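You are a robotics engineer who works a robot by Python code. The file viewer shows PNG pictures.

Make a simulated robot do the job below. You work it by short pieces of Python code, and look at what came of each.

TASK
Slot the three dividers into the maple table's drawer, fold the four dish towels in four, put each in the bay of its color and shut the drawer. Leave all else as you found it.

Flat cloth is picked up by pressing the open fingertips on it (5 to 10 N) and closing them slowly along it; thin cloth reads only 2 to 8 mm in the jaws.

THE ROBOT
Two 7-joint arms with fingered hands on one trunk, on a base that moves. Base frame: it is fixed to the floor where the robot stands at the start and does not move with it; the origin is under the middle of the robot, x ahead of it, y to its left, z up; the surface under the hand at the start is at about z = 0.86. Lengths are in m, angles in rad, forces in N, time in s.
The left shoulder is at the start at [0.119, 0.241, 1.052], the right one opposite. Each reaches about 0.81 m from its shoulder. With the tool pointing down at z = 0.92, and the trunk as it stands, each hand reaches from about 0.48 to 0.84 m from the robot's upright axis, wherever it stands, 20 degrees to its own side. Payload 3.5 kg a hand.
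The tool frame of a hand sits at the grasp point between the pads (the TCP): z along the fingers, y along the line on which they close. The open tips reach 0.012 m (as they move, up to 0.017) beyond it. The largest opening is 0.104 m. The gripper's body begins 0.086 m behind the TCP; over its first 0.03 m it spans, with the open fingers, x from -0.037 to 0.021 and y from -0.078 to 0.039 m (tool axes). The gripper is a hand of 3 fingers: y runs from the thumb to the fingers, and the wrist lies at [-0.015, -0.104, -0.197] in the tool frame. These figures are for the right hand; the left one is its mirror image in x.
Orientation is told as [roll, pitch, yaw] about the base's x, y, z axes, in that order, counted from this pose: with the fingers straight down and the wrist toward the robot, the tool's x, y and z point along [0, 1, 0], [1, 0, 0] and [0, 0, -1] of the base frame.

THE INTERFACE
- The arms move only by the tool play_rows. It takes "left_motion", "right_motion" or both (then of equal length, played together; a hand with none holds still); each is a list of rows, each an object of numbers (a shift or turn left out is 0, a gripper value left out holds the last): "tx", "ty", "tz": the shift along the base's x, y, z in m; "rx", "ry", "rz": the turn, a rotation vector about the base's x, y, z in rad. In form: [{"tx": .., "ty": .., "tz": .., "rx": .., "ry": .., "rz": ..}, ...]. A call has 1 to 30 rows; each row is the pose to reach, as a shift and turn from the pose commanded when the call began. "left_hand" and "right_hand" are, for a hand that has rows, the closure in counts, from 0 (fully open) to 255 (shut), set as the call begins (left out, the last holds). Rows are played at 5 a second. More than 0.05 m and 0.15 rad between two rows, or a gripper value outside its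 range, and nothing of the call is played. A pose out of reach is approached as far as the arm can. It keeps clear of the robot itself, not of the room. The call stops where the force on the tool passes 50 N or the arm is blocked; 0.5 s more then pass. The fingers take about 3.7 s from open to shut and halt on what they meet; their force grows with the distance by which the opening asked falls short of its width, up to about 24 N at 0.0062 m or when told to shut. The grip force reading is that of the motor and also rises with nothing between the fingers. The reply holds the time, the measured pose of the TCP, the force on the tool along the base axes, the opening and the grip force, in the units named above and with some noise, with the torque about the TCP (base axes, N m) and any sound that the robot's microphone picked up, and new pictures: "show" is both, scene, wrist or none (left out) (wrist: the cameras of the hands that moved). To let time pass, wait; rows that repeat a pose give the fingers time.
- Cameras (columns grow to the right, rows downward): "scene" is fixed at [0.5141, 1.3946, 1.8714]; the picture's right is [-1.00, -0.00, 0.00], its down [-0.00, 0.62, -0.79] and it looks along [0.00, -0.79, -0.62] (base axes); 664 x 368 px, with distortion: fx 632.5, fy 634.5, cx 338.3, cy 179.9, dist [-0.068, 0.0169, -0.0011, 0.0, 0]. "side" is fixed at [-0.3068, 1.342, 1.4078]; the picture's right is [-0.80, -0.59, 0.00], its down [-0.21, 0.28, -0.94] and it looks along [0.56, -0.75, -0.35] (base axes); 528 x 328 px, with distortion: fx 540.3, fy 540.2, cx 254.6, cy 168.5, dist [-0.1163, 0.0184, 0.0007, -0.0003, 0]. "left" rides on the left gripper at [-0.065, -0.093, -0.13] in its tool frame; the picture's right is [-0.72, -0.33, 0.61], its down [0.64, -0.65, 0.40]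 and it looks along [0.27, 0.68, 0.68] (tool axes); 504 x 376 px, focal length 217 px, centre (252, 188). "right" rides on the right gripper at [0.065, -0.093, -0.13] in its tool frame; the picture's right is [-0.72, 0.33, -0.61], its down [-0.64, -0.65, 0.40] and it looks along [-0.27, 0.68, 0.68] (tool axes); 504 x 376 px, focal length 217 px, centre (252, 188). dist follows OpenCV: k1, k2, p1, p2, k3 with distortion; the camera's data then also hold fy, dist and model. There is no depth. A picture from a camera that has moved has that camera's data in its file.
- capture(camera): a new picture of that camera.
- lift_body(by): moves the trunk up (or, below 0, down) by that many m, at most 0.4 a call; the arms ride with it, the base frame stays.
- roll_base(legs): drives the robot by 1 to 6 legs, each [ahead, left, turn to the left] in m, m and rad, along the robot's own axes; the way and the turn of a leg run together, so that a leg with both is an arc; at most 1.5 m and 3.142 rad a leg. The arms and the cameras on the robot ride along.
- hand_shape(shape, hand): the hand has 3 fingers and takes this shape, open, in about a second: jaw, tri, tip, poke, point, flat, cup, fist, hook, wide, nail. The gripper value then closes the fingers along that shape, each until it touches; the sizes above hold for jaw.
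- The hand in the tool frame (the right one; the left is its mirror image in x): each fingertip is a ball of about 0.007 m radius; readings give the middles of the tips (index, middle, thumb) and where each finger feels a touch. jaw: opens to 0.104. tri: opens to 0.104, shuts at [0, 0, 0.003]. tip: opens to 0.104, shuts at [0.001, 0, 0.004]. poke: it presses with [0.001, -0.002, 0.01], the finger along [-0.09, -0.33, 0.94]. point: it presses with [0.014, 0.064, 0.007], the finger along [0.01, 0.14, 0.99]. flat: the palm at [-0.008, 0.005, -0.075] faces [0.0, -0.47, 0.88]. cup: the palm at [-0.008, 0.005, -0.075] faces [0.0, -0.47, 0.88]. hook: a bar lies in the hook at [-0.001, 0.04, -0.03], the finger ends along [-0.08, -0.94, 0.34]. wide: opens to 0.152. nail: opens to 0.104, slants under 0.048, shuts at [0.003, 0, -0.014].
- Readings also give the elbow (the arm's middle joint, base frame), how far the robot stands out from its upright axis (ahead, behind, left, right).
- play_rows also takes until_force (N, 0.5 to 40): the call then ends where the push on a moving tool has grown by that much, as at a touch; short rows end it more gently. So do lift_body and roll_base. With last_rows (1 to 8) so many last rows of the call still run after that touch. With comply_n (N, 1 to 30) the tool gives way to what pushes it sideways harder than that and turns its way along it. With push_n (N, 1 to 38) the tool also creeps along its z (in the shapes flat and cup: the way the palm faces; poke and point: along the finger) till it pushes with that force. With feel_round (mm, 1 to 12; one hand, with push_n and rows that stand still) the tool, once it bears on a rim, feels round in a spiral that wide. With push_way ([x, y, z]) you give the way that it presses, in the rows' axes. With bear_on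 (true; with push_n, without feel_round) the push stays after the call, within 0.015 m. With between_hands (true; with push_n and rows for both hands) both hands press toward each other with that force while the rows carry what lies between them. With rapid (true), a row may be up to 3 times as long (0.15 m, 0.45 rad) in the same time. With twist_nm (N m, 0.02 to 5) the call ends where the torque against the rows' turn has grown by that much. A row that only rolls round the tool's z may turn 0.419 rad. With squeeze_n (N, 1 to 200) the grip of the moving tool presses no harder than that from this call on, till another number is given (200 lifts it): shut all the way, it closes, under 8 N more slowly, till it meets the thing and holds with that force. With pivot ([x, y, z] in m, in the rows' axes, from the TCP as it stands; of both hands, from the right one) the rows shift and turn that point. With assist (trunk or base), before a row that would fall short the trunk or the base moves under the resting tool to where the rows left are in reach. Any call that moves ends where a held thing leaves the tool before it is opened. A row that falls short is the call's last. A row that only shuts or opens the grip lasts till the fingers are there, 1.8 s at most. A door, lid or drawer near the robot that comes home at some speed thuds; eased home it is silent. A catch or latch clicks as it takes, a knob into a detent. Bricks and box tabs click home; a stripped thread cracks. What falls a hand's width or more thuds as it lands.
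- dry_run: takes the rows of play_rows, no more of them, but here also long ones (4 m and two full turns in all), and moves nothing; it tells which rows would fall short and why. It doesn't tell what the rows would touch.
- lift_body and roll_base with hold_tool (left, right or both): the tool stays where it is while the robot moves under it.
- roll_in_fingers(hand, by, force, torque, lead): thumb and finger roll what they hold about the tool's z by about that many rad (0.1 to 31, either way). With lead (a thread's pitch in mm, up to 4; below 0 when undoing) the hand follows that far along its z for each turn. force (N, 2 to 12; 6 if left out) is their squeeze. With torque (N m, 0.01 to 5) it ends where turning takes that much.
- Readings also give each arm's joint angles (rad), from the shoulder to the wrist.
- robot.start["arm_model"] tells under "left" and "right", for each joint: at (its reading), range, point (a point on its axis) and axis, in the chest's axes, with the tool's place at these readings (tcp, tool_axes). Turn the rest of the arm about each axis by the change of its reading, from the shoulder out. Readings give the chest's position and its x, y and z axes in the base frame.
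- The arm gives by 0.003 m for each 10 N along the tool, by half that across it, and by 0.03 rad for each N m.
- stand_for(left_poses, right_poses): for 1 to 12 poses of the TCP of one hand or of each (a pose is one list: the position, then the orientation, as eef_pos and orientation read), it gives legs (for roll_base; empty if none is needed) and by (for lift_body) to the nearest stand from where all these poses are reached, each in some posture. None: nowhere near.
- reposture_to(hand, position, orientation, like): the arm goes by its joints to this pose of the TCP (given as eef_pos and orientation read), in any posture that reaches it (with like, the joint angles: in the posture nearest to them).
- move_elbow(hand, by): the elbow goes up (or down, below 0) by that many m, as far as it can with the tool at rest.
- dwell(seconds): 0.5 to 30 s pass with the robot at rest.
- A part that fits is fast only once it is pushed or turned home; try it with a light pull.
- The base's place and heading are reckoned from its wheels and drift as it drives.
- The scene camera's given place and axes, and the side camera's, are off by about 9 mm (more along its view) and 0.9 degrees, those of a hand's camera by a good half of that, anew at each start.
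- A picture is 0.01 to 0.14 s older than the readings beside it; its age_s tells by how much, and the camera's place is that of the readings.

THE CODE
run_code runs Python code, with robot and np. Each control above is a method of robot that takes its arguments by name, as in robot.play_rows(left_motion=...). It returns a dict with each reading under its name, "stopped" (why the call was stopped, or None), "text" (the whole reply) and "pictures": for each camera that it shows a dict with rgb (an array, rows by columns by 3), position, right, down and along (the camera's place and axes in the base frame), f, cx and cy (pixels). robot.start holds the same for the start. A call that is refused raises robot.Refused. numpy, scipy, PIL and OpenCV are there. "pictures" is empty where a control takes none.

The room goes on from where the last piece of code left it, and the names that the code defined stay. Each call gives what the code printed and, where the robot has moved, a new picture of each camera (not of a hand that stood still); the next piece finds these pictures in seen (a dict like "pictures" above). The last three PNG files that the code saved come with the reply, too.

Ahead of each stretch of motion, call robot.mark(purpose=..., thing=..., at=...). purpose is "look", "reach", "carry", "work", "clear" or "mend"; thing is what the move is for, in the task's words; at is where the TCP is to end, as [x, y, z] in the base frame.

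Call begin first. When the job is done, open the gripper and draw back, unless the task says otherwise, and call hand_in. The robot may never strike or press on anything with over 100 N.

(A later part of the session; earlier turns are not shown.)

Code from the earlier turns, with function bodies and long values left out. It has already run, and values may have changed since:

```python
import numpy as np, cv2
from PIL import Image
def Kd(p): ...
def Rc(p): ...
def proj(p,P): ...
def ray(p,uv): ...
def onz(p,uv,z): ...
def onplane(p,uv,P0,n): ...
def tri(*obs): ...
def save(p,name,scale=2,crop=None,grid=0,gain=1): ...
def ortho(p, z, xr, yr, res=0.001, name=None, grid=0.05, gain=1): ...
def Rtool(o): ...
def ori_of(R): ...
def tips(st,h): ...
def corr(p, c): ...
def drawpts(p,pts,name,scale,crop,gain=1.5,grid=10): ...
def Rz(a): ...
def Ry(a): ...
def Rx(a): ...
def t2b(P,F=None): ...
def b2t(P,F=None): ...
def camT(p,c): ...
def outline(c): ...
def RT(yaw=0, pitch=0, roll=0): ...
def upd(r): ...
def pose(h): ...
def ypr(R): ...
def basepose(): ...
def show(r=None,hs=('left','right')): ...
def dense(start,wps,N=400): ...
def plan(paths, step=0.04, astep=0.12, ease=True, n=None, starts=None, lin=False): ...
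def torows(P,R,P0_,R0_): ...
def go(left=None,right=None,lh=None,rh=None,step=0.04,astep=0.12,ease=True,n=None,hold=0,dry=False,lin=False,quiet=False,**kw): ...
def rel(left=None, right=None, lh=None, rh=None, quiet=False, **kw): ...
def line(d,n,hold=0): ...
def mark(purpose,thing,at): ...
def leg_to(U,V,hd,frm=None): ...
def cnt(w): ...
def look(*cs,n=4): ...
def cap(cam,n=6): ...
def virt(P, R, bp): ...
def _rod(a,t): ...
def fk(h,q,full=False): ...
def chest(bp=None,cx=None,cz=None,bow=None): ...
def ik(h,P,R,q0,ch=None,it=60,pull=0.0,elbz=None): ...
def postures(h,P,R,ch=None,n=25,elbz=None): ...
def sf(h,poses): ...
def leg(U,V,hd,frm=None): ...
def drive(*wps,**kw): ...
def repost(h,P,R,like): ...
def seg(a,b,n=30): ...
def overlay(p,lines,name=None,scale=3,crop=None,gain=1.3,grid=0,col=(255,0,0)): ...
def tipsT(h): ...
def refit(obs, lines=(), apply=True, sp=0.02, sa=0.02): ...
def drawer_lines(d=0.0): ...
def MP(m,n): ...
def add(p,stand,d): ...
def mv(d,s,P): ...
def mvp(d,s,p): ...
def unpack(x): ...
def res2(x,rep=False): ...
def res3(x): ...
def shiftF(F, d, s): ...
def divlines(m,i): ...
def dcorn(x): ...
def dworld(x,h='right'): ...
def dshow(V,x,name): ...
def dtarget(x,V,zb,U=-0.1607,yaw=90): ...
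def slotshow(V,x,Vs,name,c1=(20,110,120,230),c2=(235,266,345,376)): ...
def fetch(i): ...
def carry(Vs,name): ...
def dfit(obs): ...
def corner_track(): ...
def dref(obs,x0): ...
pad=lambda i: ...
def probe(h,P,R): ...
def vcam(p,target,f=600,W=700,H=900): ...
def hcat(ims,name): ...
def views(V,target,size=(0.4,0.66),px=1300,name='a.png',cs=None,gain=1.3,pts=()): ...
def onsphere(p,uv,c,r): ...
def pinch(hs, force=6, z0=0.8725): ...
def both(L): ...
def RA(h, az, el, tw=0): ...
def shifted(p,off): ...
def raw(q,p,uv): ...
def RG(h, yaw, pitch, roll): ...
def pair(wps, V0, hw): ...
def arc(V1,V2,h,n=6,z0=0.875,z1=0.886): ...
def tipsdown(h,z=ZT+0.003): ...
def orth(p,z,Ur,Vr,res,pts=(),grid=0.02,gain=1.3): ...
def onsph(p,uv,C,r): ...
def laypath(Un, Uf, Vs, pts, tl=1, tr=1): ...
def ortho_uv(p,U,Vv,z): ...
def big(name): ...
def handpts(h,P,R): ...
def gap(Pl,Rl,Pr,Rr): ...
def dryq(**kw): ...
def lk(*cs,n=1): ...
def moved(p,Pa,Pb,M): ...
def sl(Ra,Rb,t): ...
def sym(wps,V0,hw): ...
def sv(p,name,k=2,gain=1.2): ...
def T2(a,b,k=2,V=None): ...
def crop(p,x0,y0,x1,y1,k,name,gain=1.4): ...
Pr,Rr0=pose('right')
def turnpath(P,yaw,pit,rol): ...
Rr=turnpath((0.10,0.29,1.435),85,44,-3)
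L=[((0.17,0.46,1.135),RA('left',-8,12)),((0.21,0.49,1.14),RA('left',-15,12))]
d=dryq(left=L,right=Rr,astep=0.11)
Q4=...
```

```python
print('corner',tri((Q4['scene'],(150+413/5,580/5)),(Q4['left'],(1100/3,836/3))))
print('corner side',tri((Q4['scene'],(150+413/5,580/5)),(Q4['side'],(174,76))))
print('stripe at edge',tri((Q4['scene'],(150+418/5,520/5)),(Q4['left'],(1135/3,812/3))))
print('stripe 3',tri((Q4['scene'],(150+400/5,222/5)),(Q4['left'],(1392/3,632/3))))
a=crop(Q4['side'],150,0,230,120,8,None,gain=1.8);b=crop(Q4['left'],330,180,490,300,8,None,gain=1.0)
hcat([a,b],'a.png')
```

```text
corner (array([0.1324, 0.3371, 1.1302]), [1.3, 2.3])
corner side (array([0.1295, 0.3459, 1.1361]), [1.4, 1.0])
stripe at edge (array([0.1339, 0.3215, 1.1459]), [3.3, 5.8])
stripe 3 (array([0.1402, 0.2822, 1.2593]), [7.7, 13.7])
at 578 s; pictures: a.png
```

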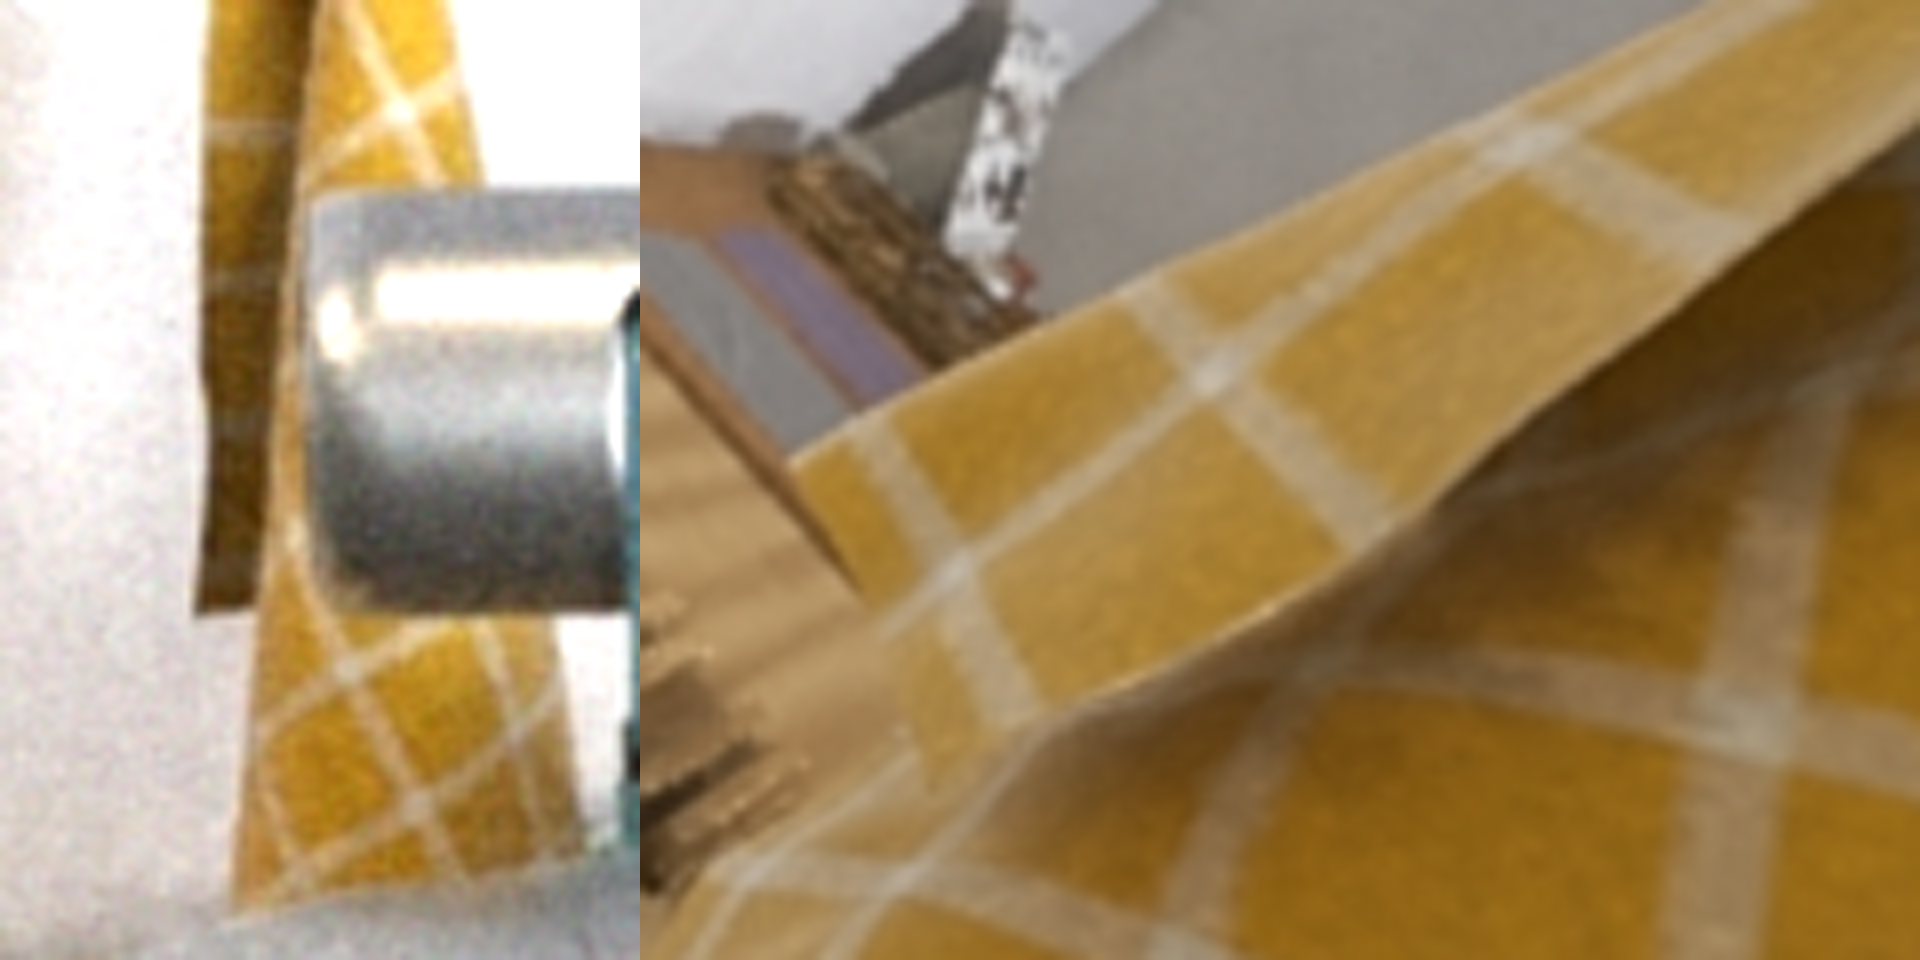

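```python
C=np.array([0.132,0.339,1.132])
print('cam',Q4['scene'].get('position'),Q4['left'].get('position'))
cl=(330+(935-640)/8-0.5,180+790/8-0.5)
print('corner',tri((Q4['scene'],(150+413/5-0.5,580/5-0.5)),(Q4['left'],cl)))
print('cross',onsph(Q4['left'],(369.5,250.8),C,0.046))
print('edge stripe',onsph(Q4['left'],(330+(880-640)/8-0.5,180+635/8-0.5),C,0.043))
print('short edge s1',onsph(Q4['left'],(330+(1015-640)/8-0.5,180+730/8-0.5),C,0.018))
print('short edge s2',onsph(Q4['left'],(330+(1375-640)/8-0.5,180+540/8-0.5),C,0.066))
# main lobe crossings
print('lobe',tri((Q4['scene'],(150+537/5,548/5)),(Q4['left'],(1192/3,905/3))),tri((Q4['scene'],(150+537/5,548/5)),(Q4['left'],(1400/3,803/3))))
```

```text
cam [-0.4607  1.3134  1.8747] [0.1456 0.6239 1.2278]
corner (array([0.1331, 0.3373, 1.1308]), [1.5, 2.8])
cross [array([0.151, 0.369, 1.161]), array([0.153, 0.299, 1.143])]
edge stripe [array([0.151, 0.374, 1.149]), array([0.152, 0.302, 1.126])]
short edge s1 [array([0.133, 0.35 , 1.146]), array([0.131, 0.322, 1.138])]
short edge s2 [array([0.128, 0.352, 1.197]), array([0.125, 0.312, 1.192])]
lobe (array([0.0937, 0.2961, 1.1279]), [1.9, 3.3]) (array([0.0795, 0.3496, 1.1917]), [12.1, 28.2])
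at 578 s; pictures: none, as the robot has not moved
```

```python
Rg=RA('left',12,12)
G=np.array([0.139,0.318,1.146])
L=[((0.16,0.44,1.155),RA('left',0,12)),(G-0.055*Rg[:,2]+np.array([-0.004,0,0]),Rg)]
d=dryq(left=L+[(G,Rg)]);print(d)
if 'every' in d:
    mark('reach','yellow dish towel',G)
    r=go(left=L,lh=cnt(0.032),step=0.025,hold=1)
    Q5=lk('left','scene','side',n=1)
    sv(Q5['left'],'a.png',k=3);crop(Q5['scene'],170,40,290,160,8,'b.png',gain=1.2)
```

```text
every row is in reach
t=584.0 stopped=None base [-0.373  0.367  0.333] chest z 1.0567
  left [0.1236 0.3706 1.1572] [ 11.8   0.2 -77.9] F [-1.   0.6 -0.8] w 0.0307 gf 0.0 elb [-0.04  0.81  1.12] q [2.14, 0.83, -1.32, 2.35, 0.82, -0.94, 2.66]
  | left joints allow a turn about the tool's z of: [6.283, -2.094]
at 585 s; pictures: scene, left, side, a.png, b.png
```

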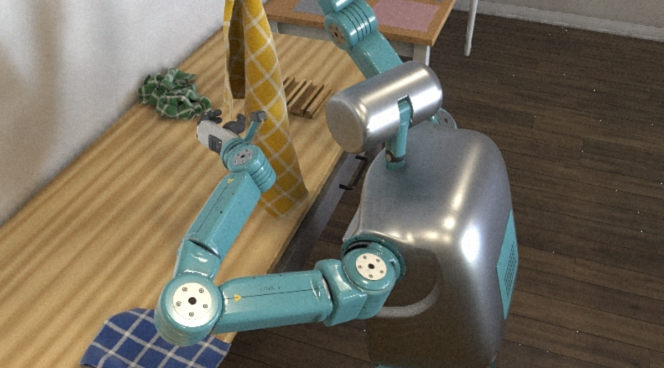

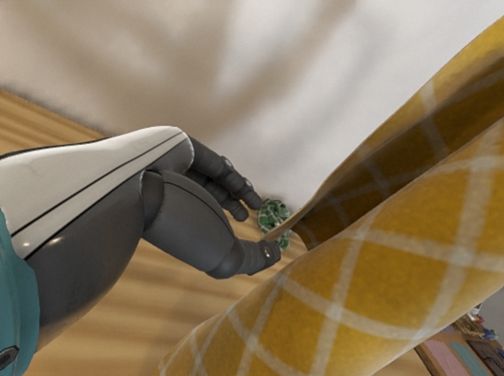

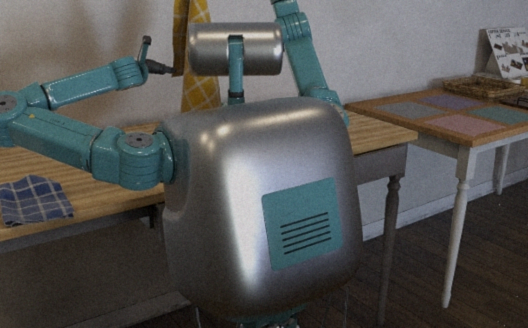

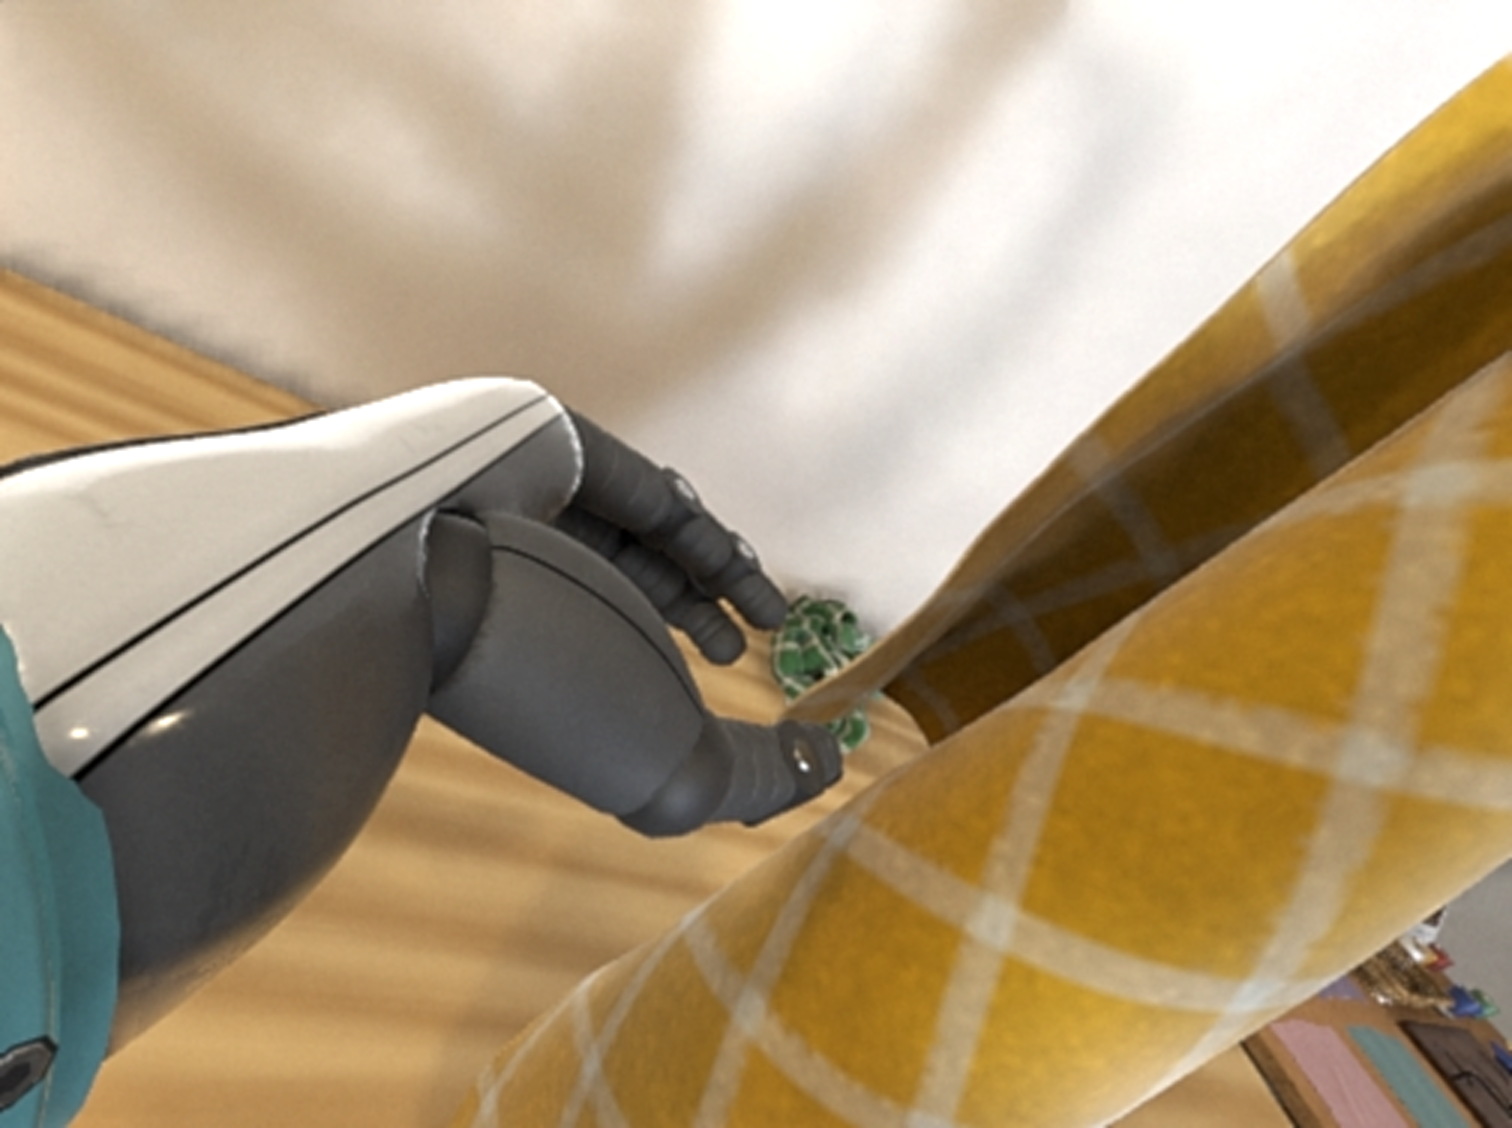

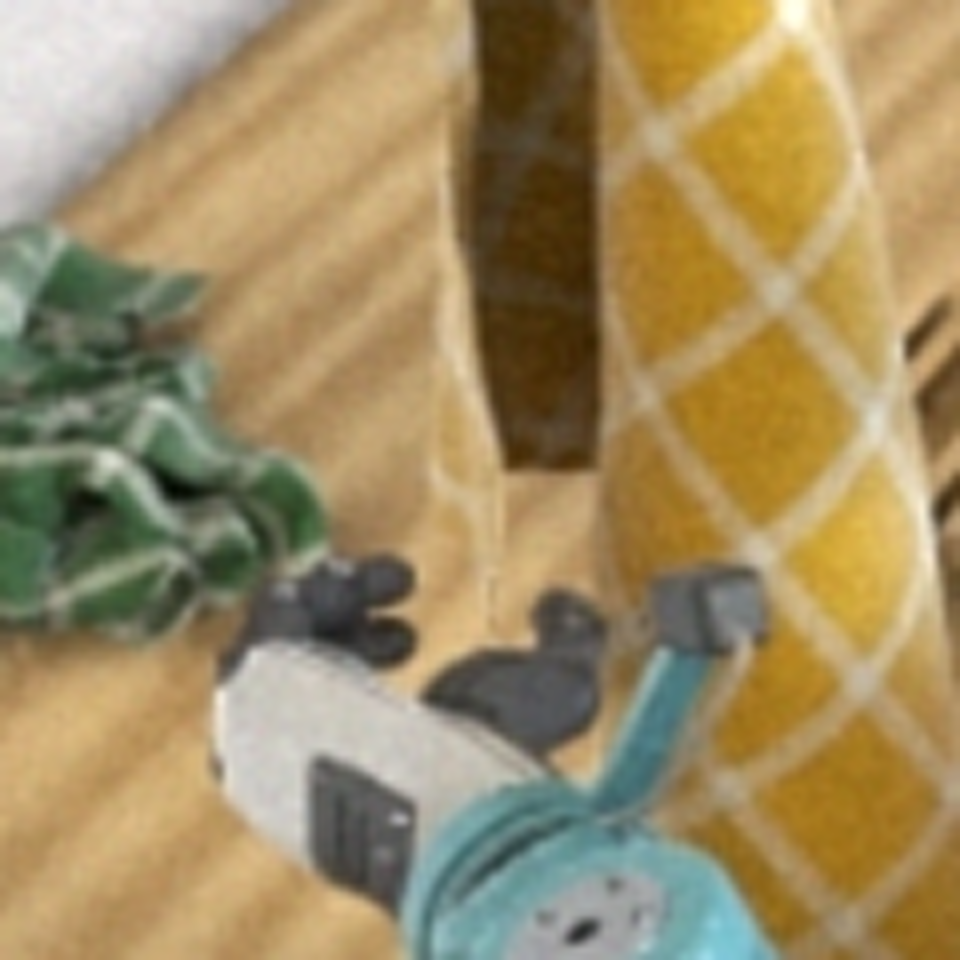

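```python
c2=tri((Q4['left'],cl),(Q5['left'],(778/3,718/3)));print(c2)
G=np.array([0.139,0.318,1.146])+np.clip(c2[0]-C,-0.006,0.006)*0.7;print(G)
r=go(left=[(G,Rg)],step=0.015,hold=1)
Q6=lk('left','scene','side',n=1)
crop(Q6['left'],160,130,400,310,6,'a.png',gain=1.2);crop(Q6['scene'],170,40,290,160,8,'b.png',gain=1.2)
```

```text
(array([0.1331, 0.3489, 1.134 ]), [2.0, 2.4])
[0.1397 0.3222 1.1474]
t=586.4 stopped=None base [-0.373  0.367  0.333] chest z 1.0554
  left [0.1404 0.3223 1.147 ] [ 11.8  -0.4 -77.9] F [-1.   0.7  0. ] w 0.0307 gf 0.1 elb [-0.    0.77  1.12] q [2.12, 0.64, -1.36, 2.25, 0.71, -1.0, 2.72]
  | left joints allow a turn about the tool's z of: [6.283, -2.094]
at 588 s; pictures: scene, left, side, a.png, b.png
```

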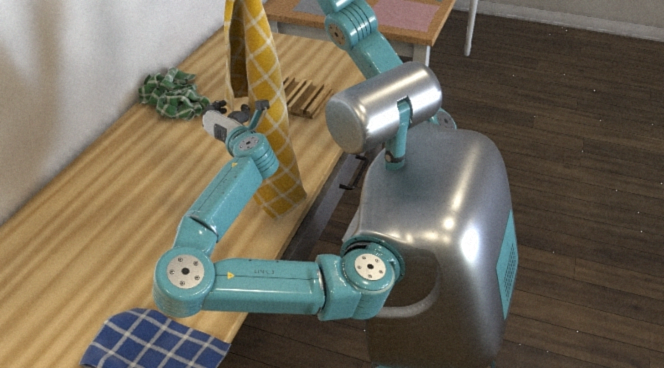

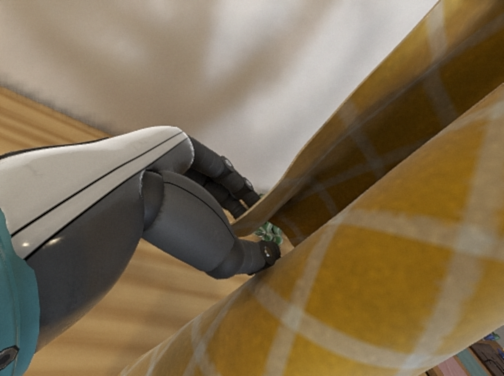

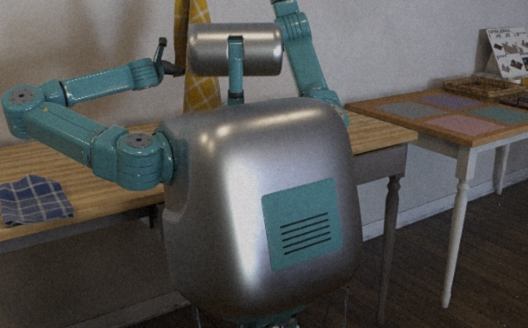

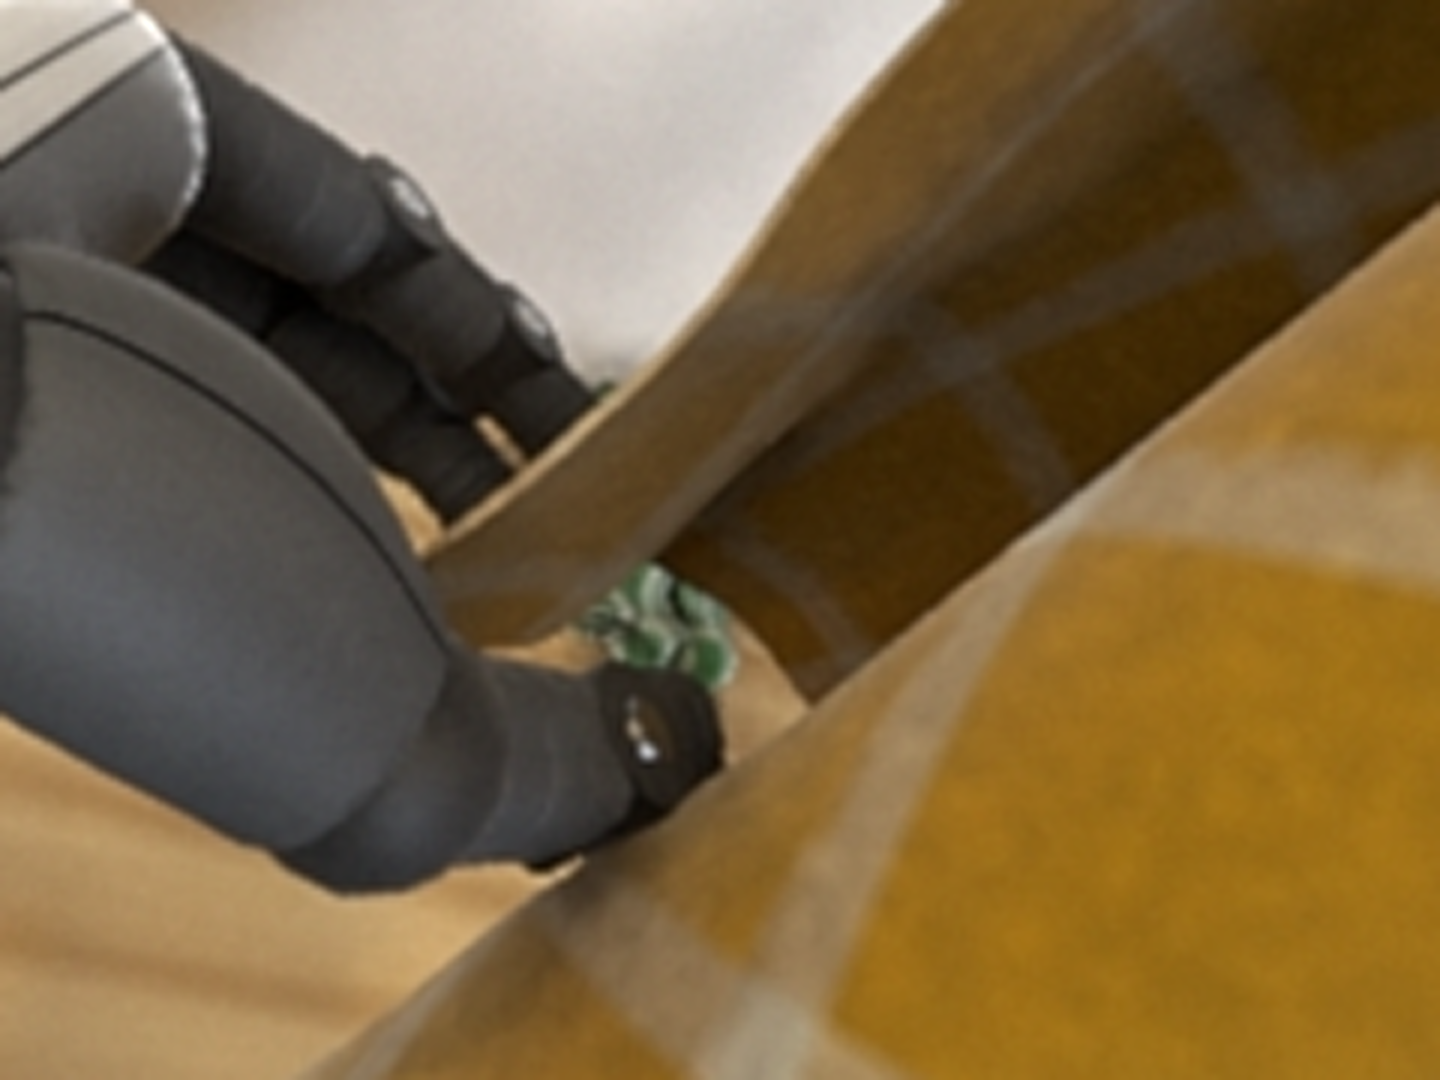

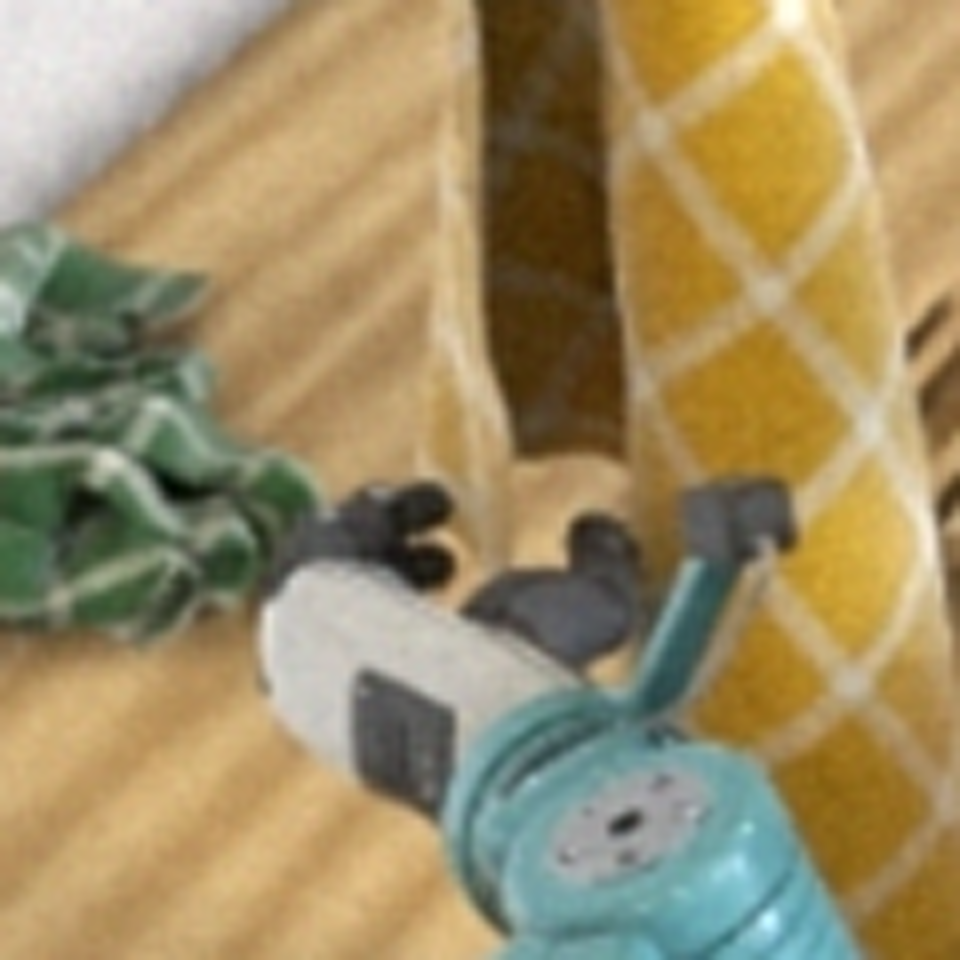

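```python
r=rel(left=[(0,0,0)]*8,lh=255)
Pl,Rl0=pose('left');Pr,Rr0=pose('right')
Le=RG('left',22,25,30);Re=RG('right',22,25,30)
L=[((0.145,0.385,1.165),sl(Rl0,Le,0.15)),((0.12,0.455,1.215),sl(Rl0,Le,0.4)),((0.06,0.503,1.31),sl(Rl0,Le,0.75)),((0.0,0.51,1.37),Le)]
Rr=[((0.098,0.28,1.428),sl(Rr0,Re,0.15)),((0.08,0.26,1.41),sl(Rr0,Re,0.4)),((0.04,0.236,1.388),sl(Rr0,Re,0.75)),((0.0,0.23,1.37),Re)]
print([round(np.linalg.norm(np.array(a[0])-np.array(b[0])),3) for a,b in zip(L,Rr)])
d=dryq(left=L,right=Rr,step=0.025);print(d)
if 'every' in d and 'gf 2' in str(r.get('text','gf 2')) or 'every' in d:
    mark('work','yellow dish towel',(0.0,0.51,1.37))
    r=go(left=L,right=Rr,step=0.025,hold=2)
    Q6=lk('left','right','scene','side',n=1)
    crop(Q6['scene'],160,0,420,300,4,'b.png',gain=1.1)
```

```text
t=594.9 stopped=None base [-0.373  0.367  0.333] chest z 1.0554
  left [0.1402 0.3224 1.1472] [ 11.8  -0.4 -77.9] F [-0.8  1.   0.3] w 0.0 gf 23.7 elb [-0.    0.77  1.12] q [2.12, 0.64, -1.36, 2.25, 0.71, -1.0, 2.72]
  | left joints allow a turn about the tool's z of: [6.283, -2.094]
[np.float64(0.287), np.float64(0.279), np.float64(0.279), np.float64(0.28)]
every row is in reach
t=599.6 stopped=None base [-0.373  0.367  0.333] chest z 1.0556
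  left [-0.0007  0.5092  1.3701] [-22.   25.1 -30.1] F [-1.3 -0.4 -1. ] w 0.0 gf 23.8 elb [-0.12  0.81  1.23] q [2.71, 0.81, -0.98, 1.57, 2.0, -1.5, 0.92]
  right [-0.0001  0.23    1.3698] [22.3 25.1 29.9] F [ 0.7  1.3 -2.8] w 0.0 gf 24.2 elb [-0.08 -0.06  1.22] q [2.57, 0.73, -0.74, 1.57, 1.86, -1.63, 0.98]
  | left joints allow a turn about the tool's z of: [1.92, -0.873]
  | right joints allow a turn about the tool's z of: [0.873, -1.92]
at 602 s; pictures: scene, right, left, side, b.png
```

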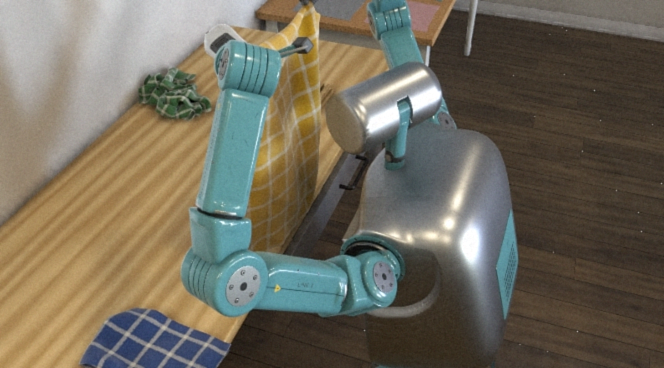

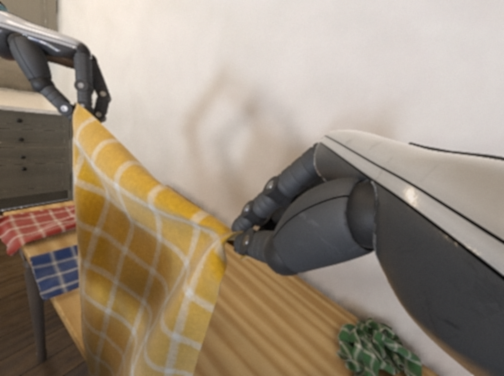

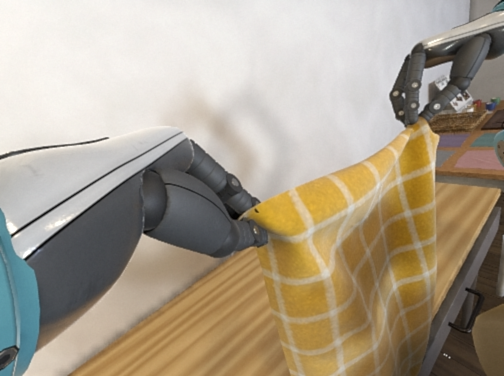

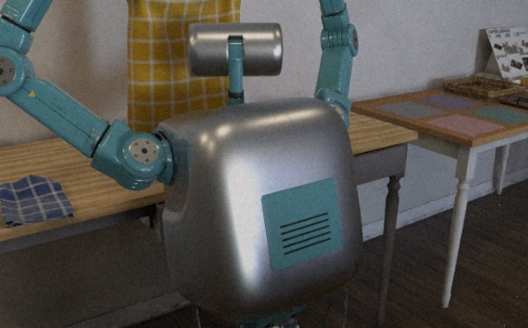

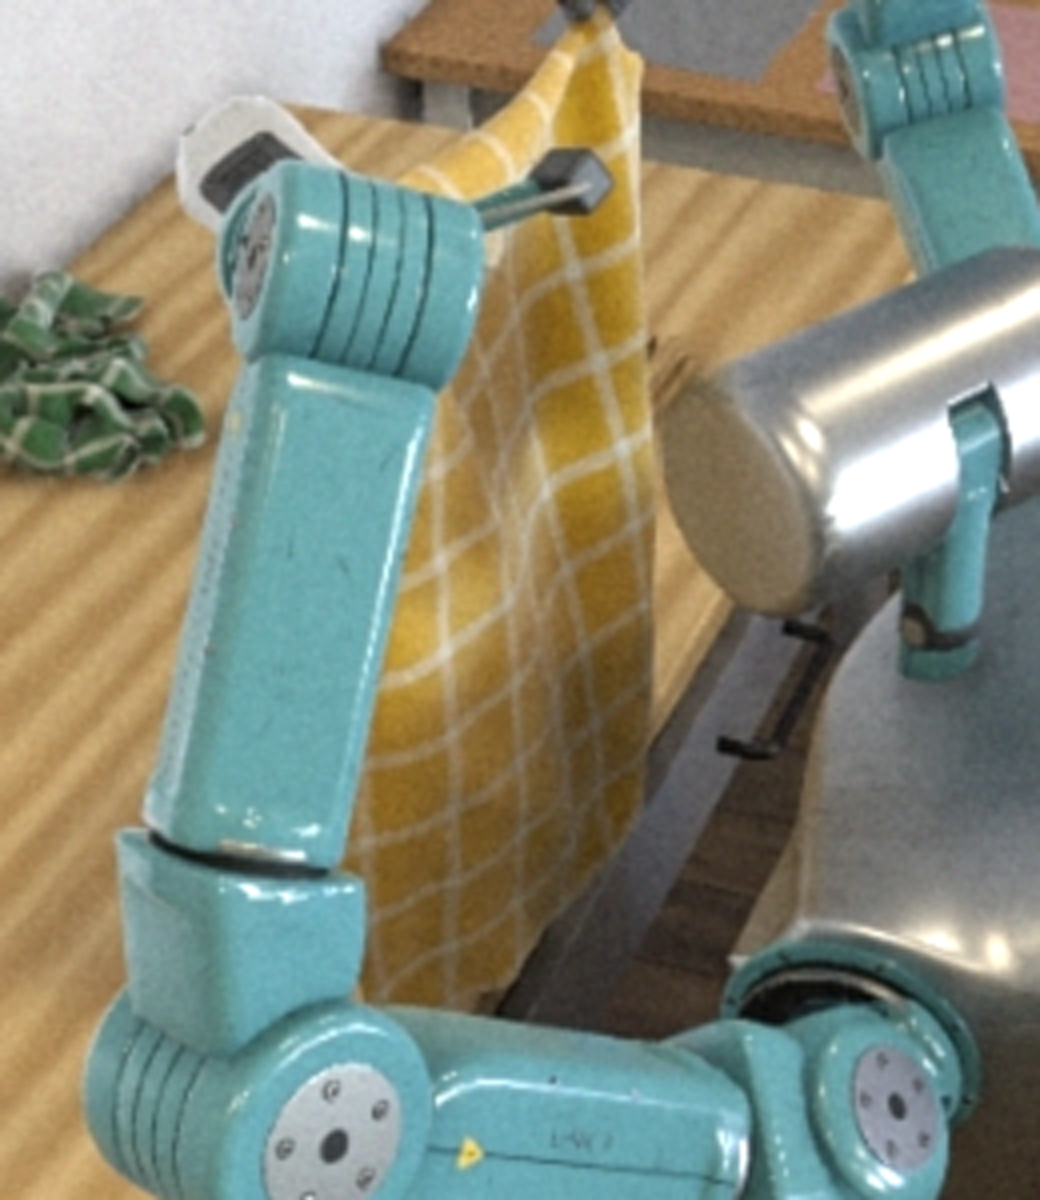

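```python
Q6=lk('left','right',n=2)
a=crop(Q6['left'],210,90,470,376,4,None,gain=1.0);b=crop(Q6['right'],30,80,290,366,4,None,gain=1.0)
Image.fromarray(a).save('a.png');Image.fromarray(b).save('b.png')
```

```text
at 604 s; pictures: a.png, b.png
```

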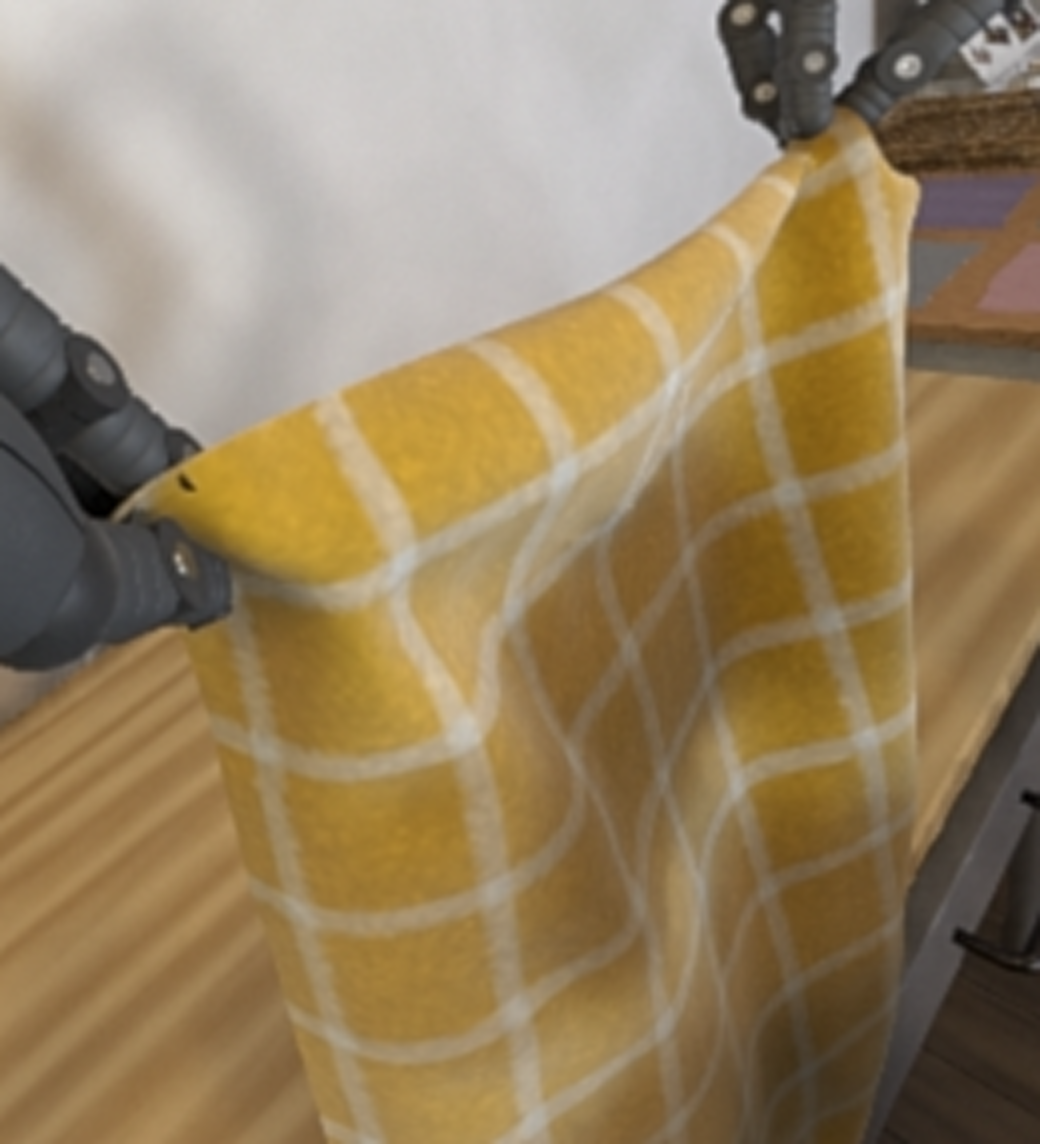

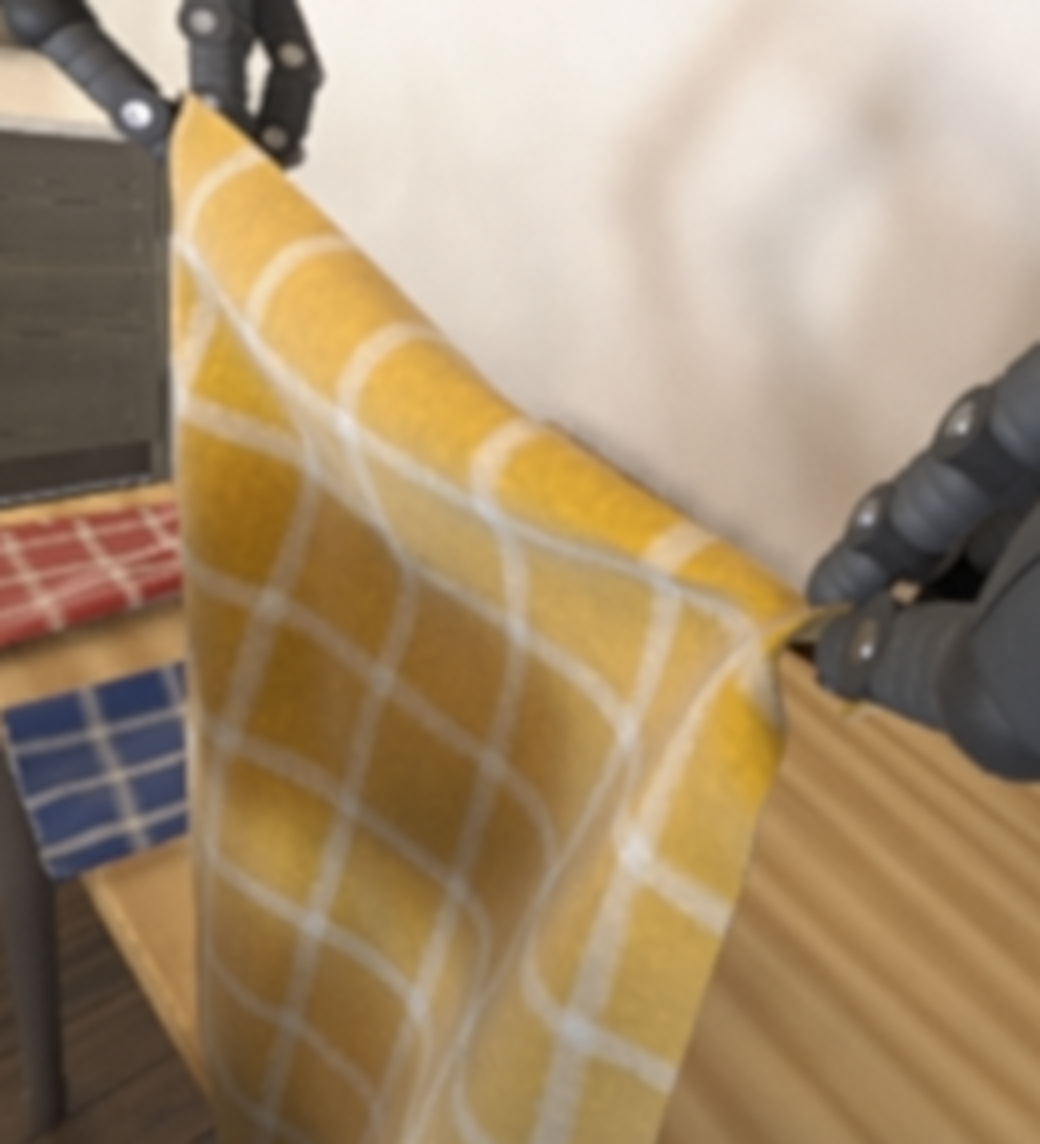

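```python
V0=0.41;hw=0.148
W=[(-0.035,1.36,(22,25,30),(30,25,28),0.385),(-0.045,1.30,(22,25,28),(35,25,24),0.40),(-0.03,1.24,(22,22,25),(38,22,20),0.41),(0.03,1.17,(22,20,22),(40,20,15),0.41),(0.16,1.10,(20,22,18),(40,22,8),0.41),(0.33,1.045,(16,32,15),(36,32,0),0.41),(0.465,1.03,(14,42,12),(32,42,-5),0.41)]
def pr(W,hw): return dict(left=[((w[0],w[4]+hw,w[1]),RG('left',*w[2])) for w in W],right=[((w[0],w[4]-hw,w[1]),RG('right',*w[3])) for w in W])
d=dryq(**pr(W,hw),step=0.03);print(d)
if 'every' in d:
    mark('work','yellow dish towel',(0.465,V0+hw,1.03))
    r=go(**pr(W,hw),step=0.03,hold=1)
    Q6=lk('left','right','scene','side',n=2)
    ims=[orth(Q6[c],0.861,(-0.05,0.55),(0.15,0.67),0.001) for c in ('left','right','scene')]
    hcat(ims,'a.png')
```

```text
every row is in reach
t=609.9 stopped=None base [-0.373  0.367  0.333] chest z 1.0562
  left [0.465  0.5565 1.0298] [-13.9  42.  -12.4] F [-0.6 -3.9 -0.4] w 0.0 gf 24.0 elb [0.02 0.74 1.04] q [1.79, 0.55, -1.23, 0.99, 1.38, -0.41, 0.14]
  right [0.4643 0.2643 1.0315] [32.  42.1 -4.8] F [-1.4  4.3 -3.7] w 0.0 gf 23.7 elb [0.04 0.04 1.03] q [1.73, 0.37, -1.05, 0.98, 1.13, -0.51, 0.0]
  | left joints allow a turn about the tool's z of: [0.0, 0.0]
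  | right joints allow a turn about the tool's z of: [0.0, 0.0]
at 610 s; pictures: scene, right, left, side, a.png
```

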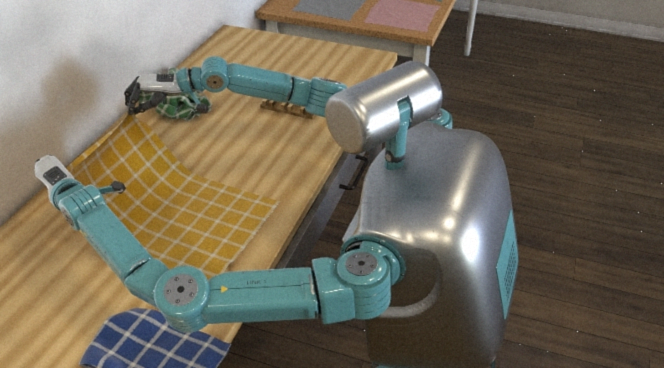

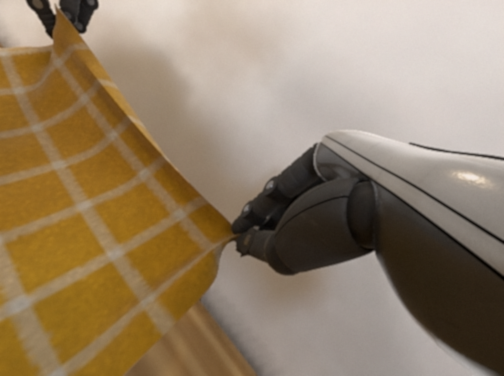

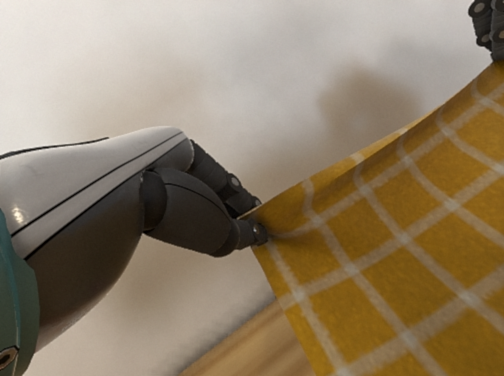

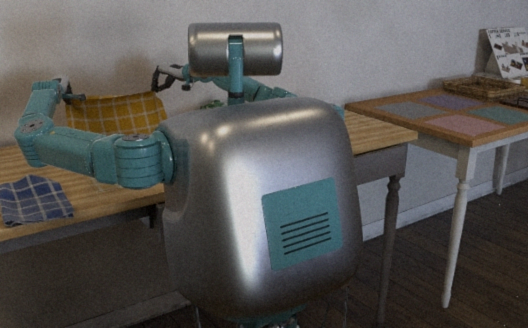

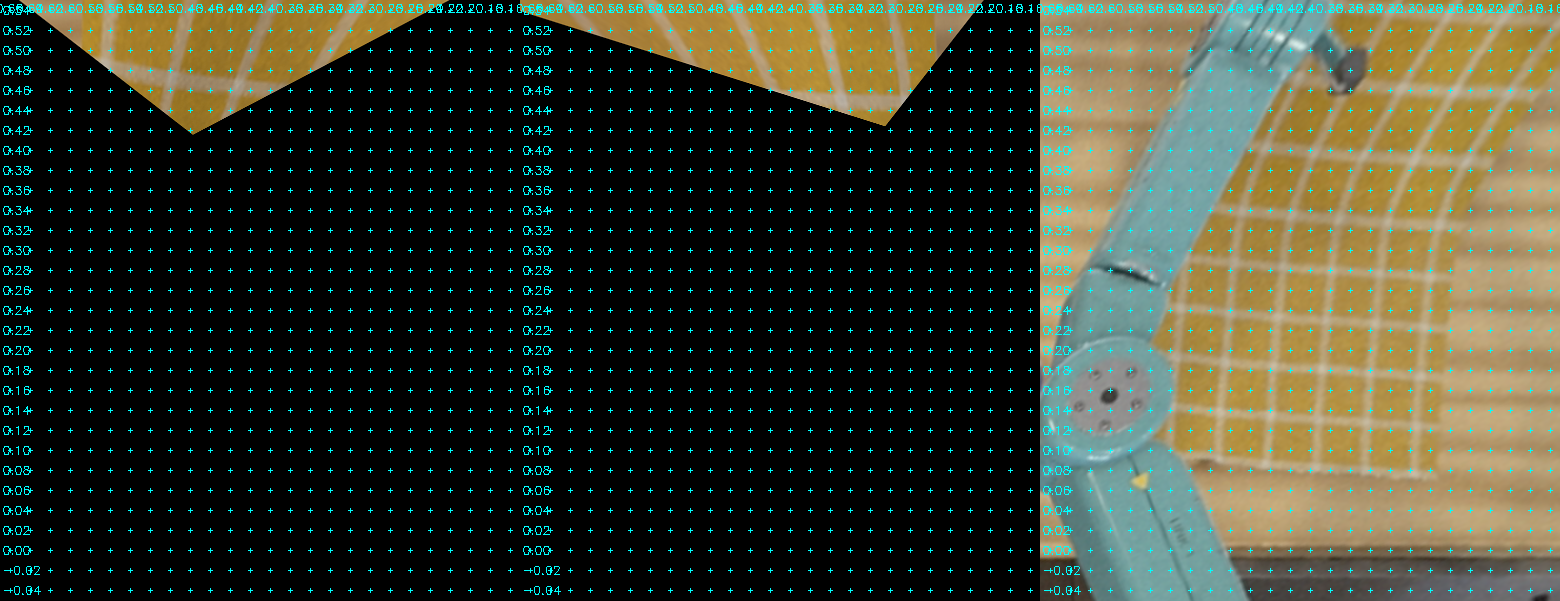

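```python
def fb(W):
    return dict(left=[((w[0]+w[5],w[4]+hw,w[1]),RG('left',*w[2])) for w in W],right=[((w[0]-w[5],w[4]-hw,w[1]),RG('right',*w[3])) for w in W])
hw=0.1435
W=[(0.42,1.045,(14,40,12),(32,40,0),0.414,0.004),(0.34,1.045,(16,36,14),(32,36,8),0.422,0.010),(0.26,1.0,(18,30,16),(32,30,12),0.429,0.013),(0.19,0.945,(20,24,18),(32,24,14),0.434,0.014),(0.145,0.905,(20,20,18),(32,20,14),0.438,0.014)]
Wf=[(0.116,0.882,(20,18,18),(32,18,14),0.44,0.014)]
d=dryq(**fb(W+Wf),step=0.025);print(d)
if 'every' in d:
    mark('work','yellow dish towel',(0.13,0.583,0.882))
    r=go(**fb(W),step=0.025,hold=1)
    Q6=lk('left','right','scene','side',n=2)
    ims=[orth(Q6[c],0.861,(-0.02,0.42),(0.2,0.67),0.0008) for c in ('left','right','scene')]
    hcat(ims,'a.png')
```

```text
every row is in reach
t=614.0 stopped=None base [-0.373  0.367  0.333] chest z 1.0553
  left [0.1585 0.5834 0.9049] [-20.2  19.9 -17.7] F [-0.7 -3.1  0.4] w 0.0 gf 24.0 elb [-0.17  0.9   1.03] q [1.59, 1.38, -1.32, 2.25, 1.2, -0.6, 0.73]
  right [0.1305 0.2931 0.9037] [31.7 19.8 13.9] F [ 0.7  2.6 -1. ] w 0.0 gf 23.9 elb [-0.07 -0.1   0.97] q [1.36, 0.93, -1.04, 2.35, 0.9, -1.0, 0.91]
  | left joints allow a turn about the tool's z of: [0.0, -2.269]
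  | right joints allow a turn about the tool's z of: [1.92, -3.84]
at 614 s; pictures: scene, right, left, side, a.png
```

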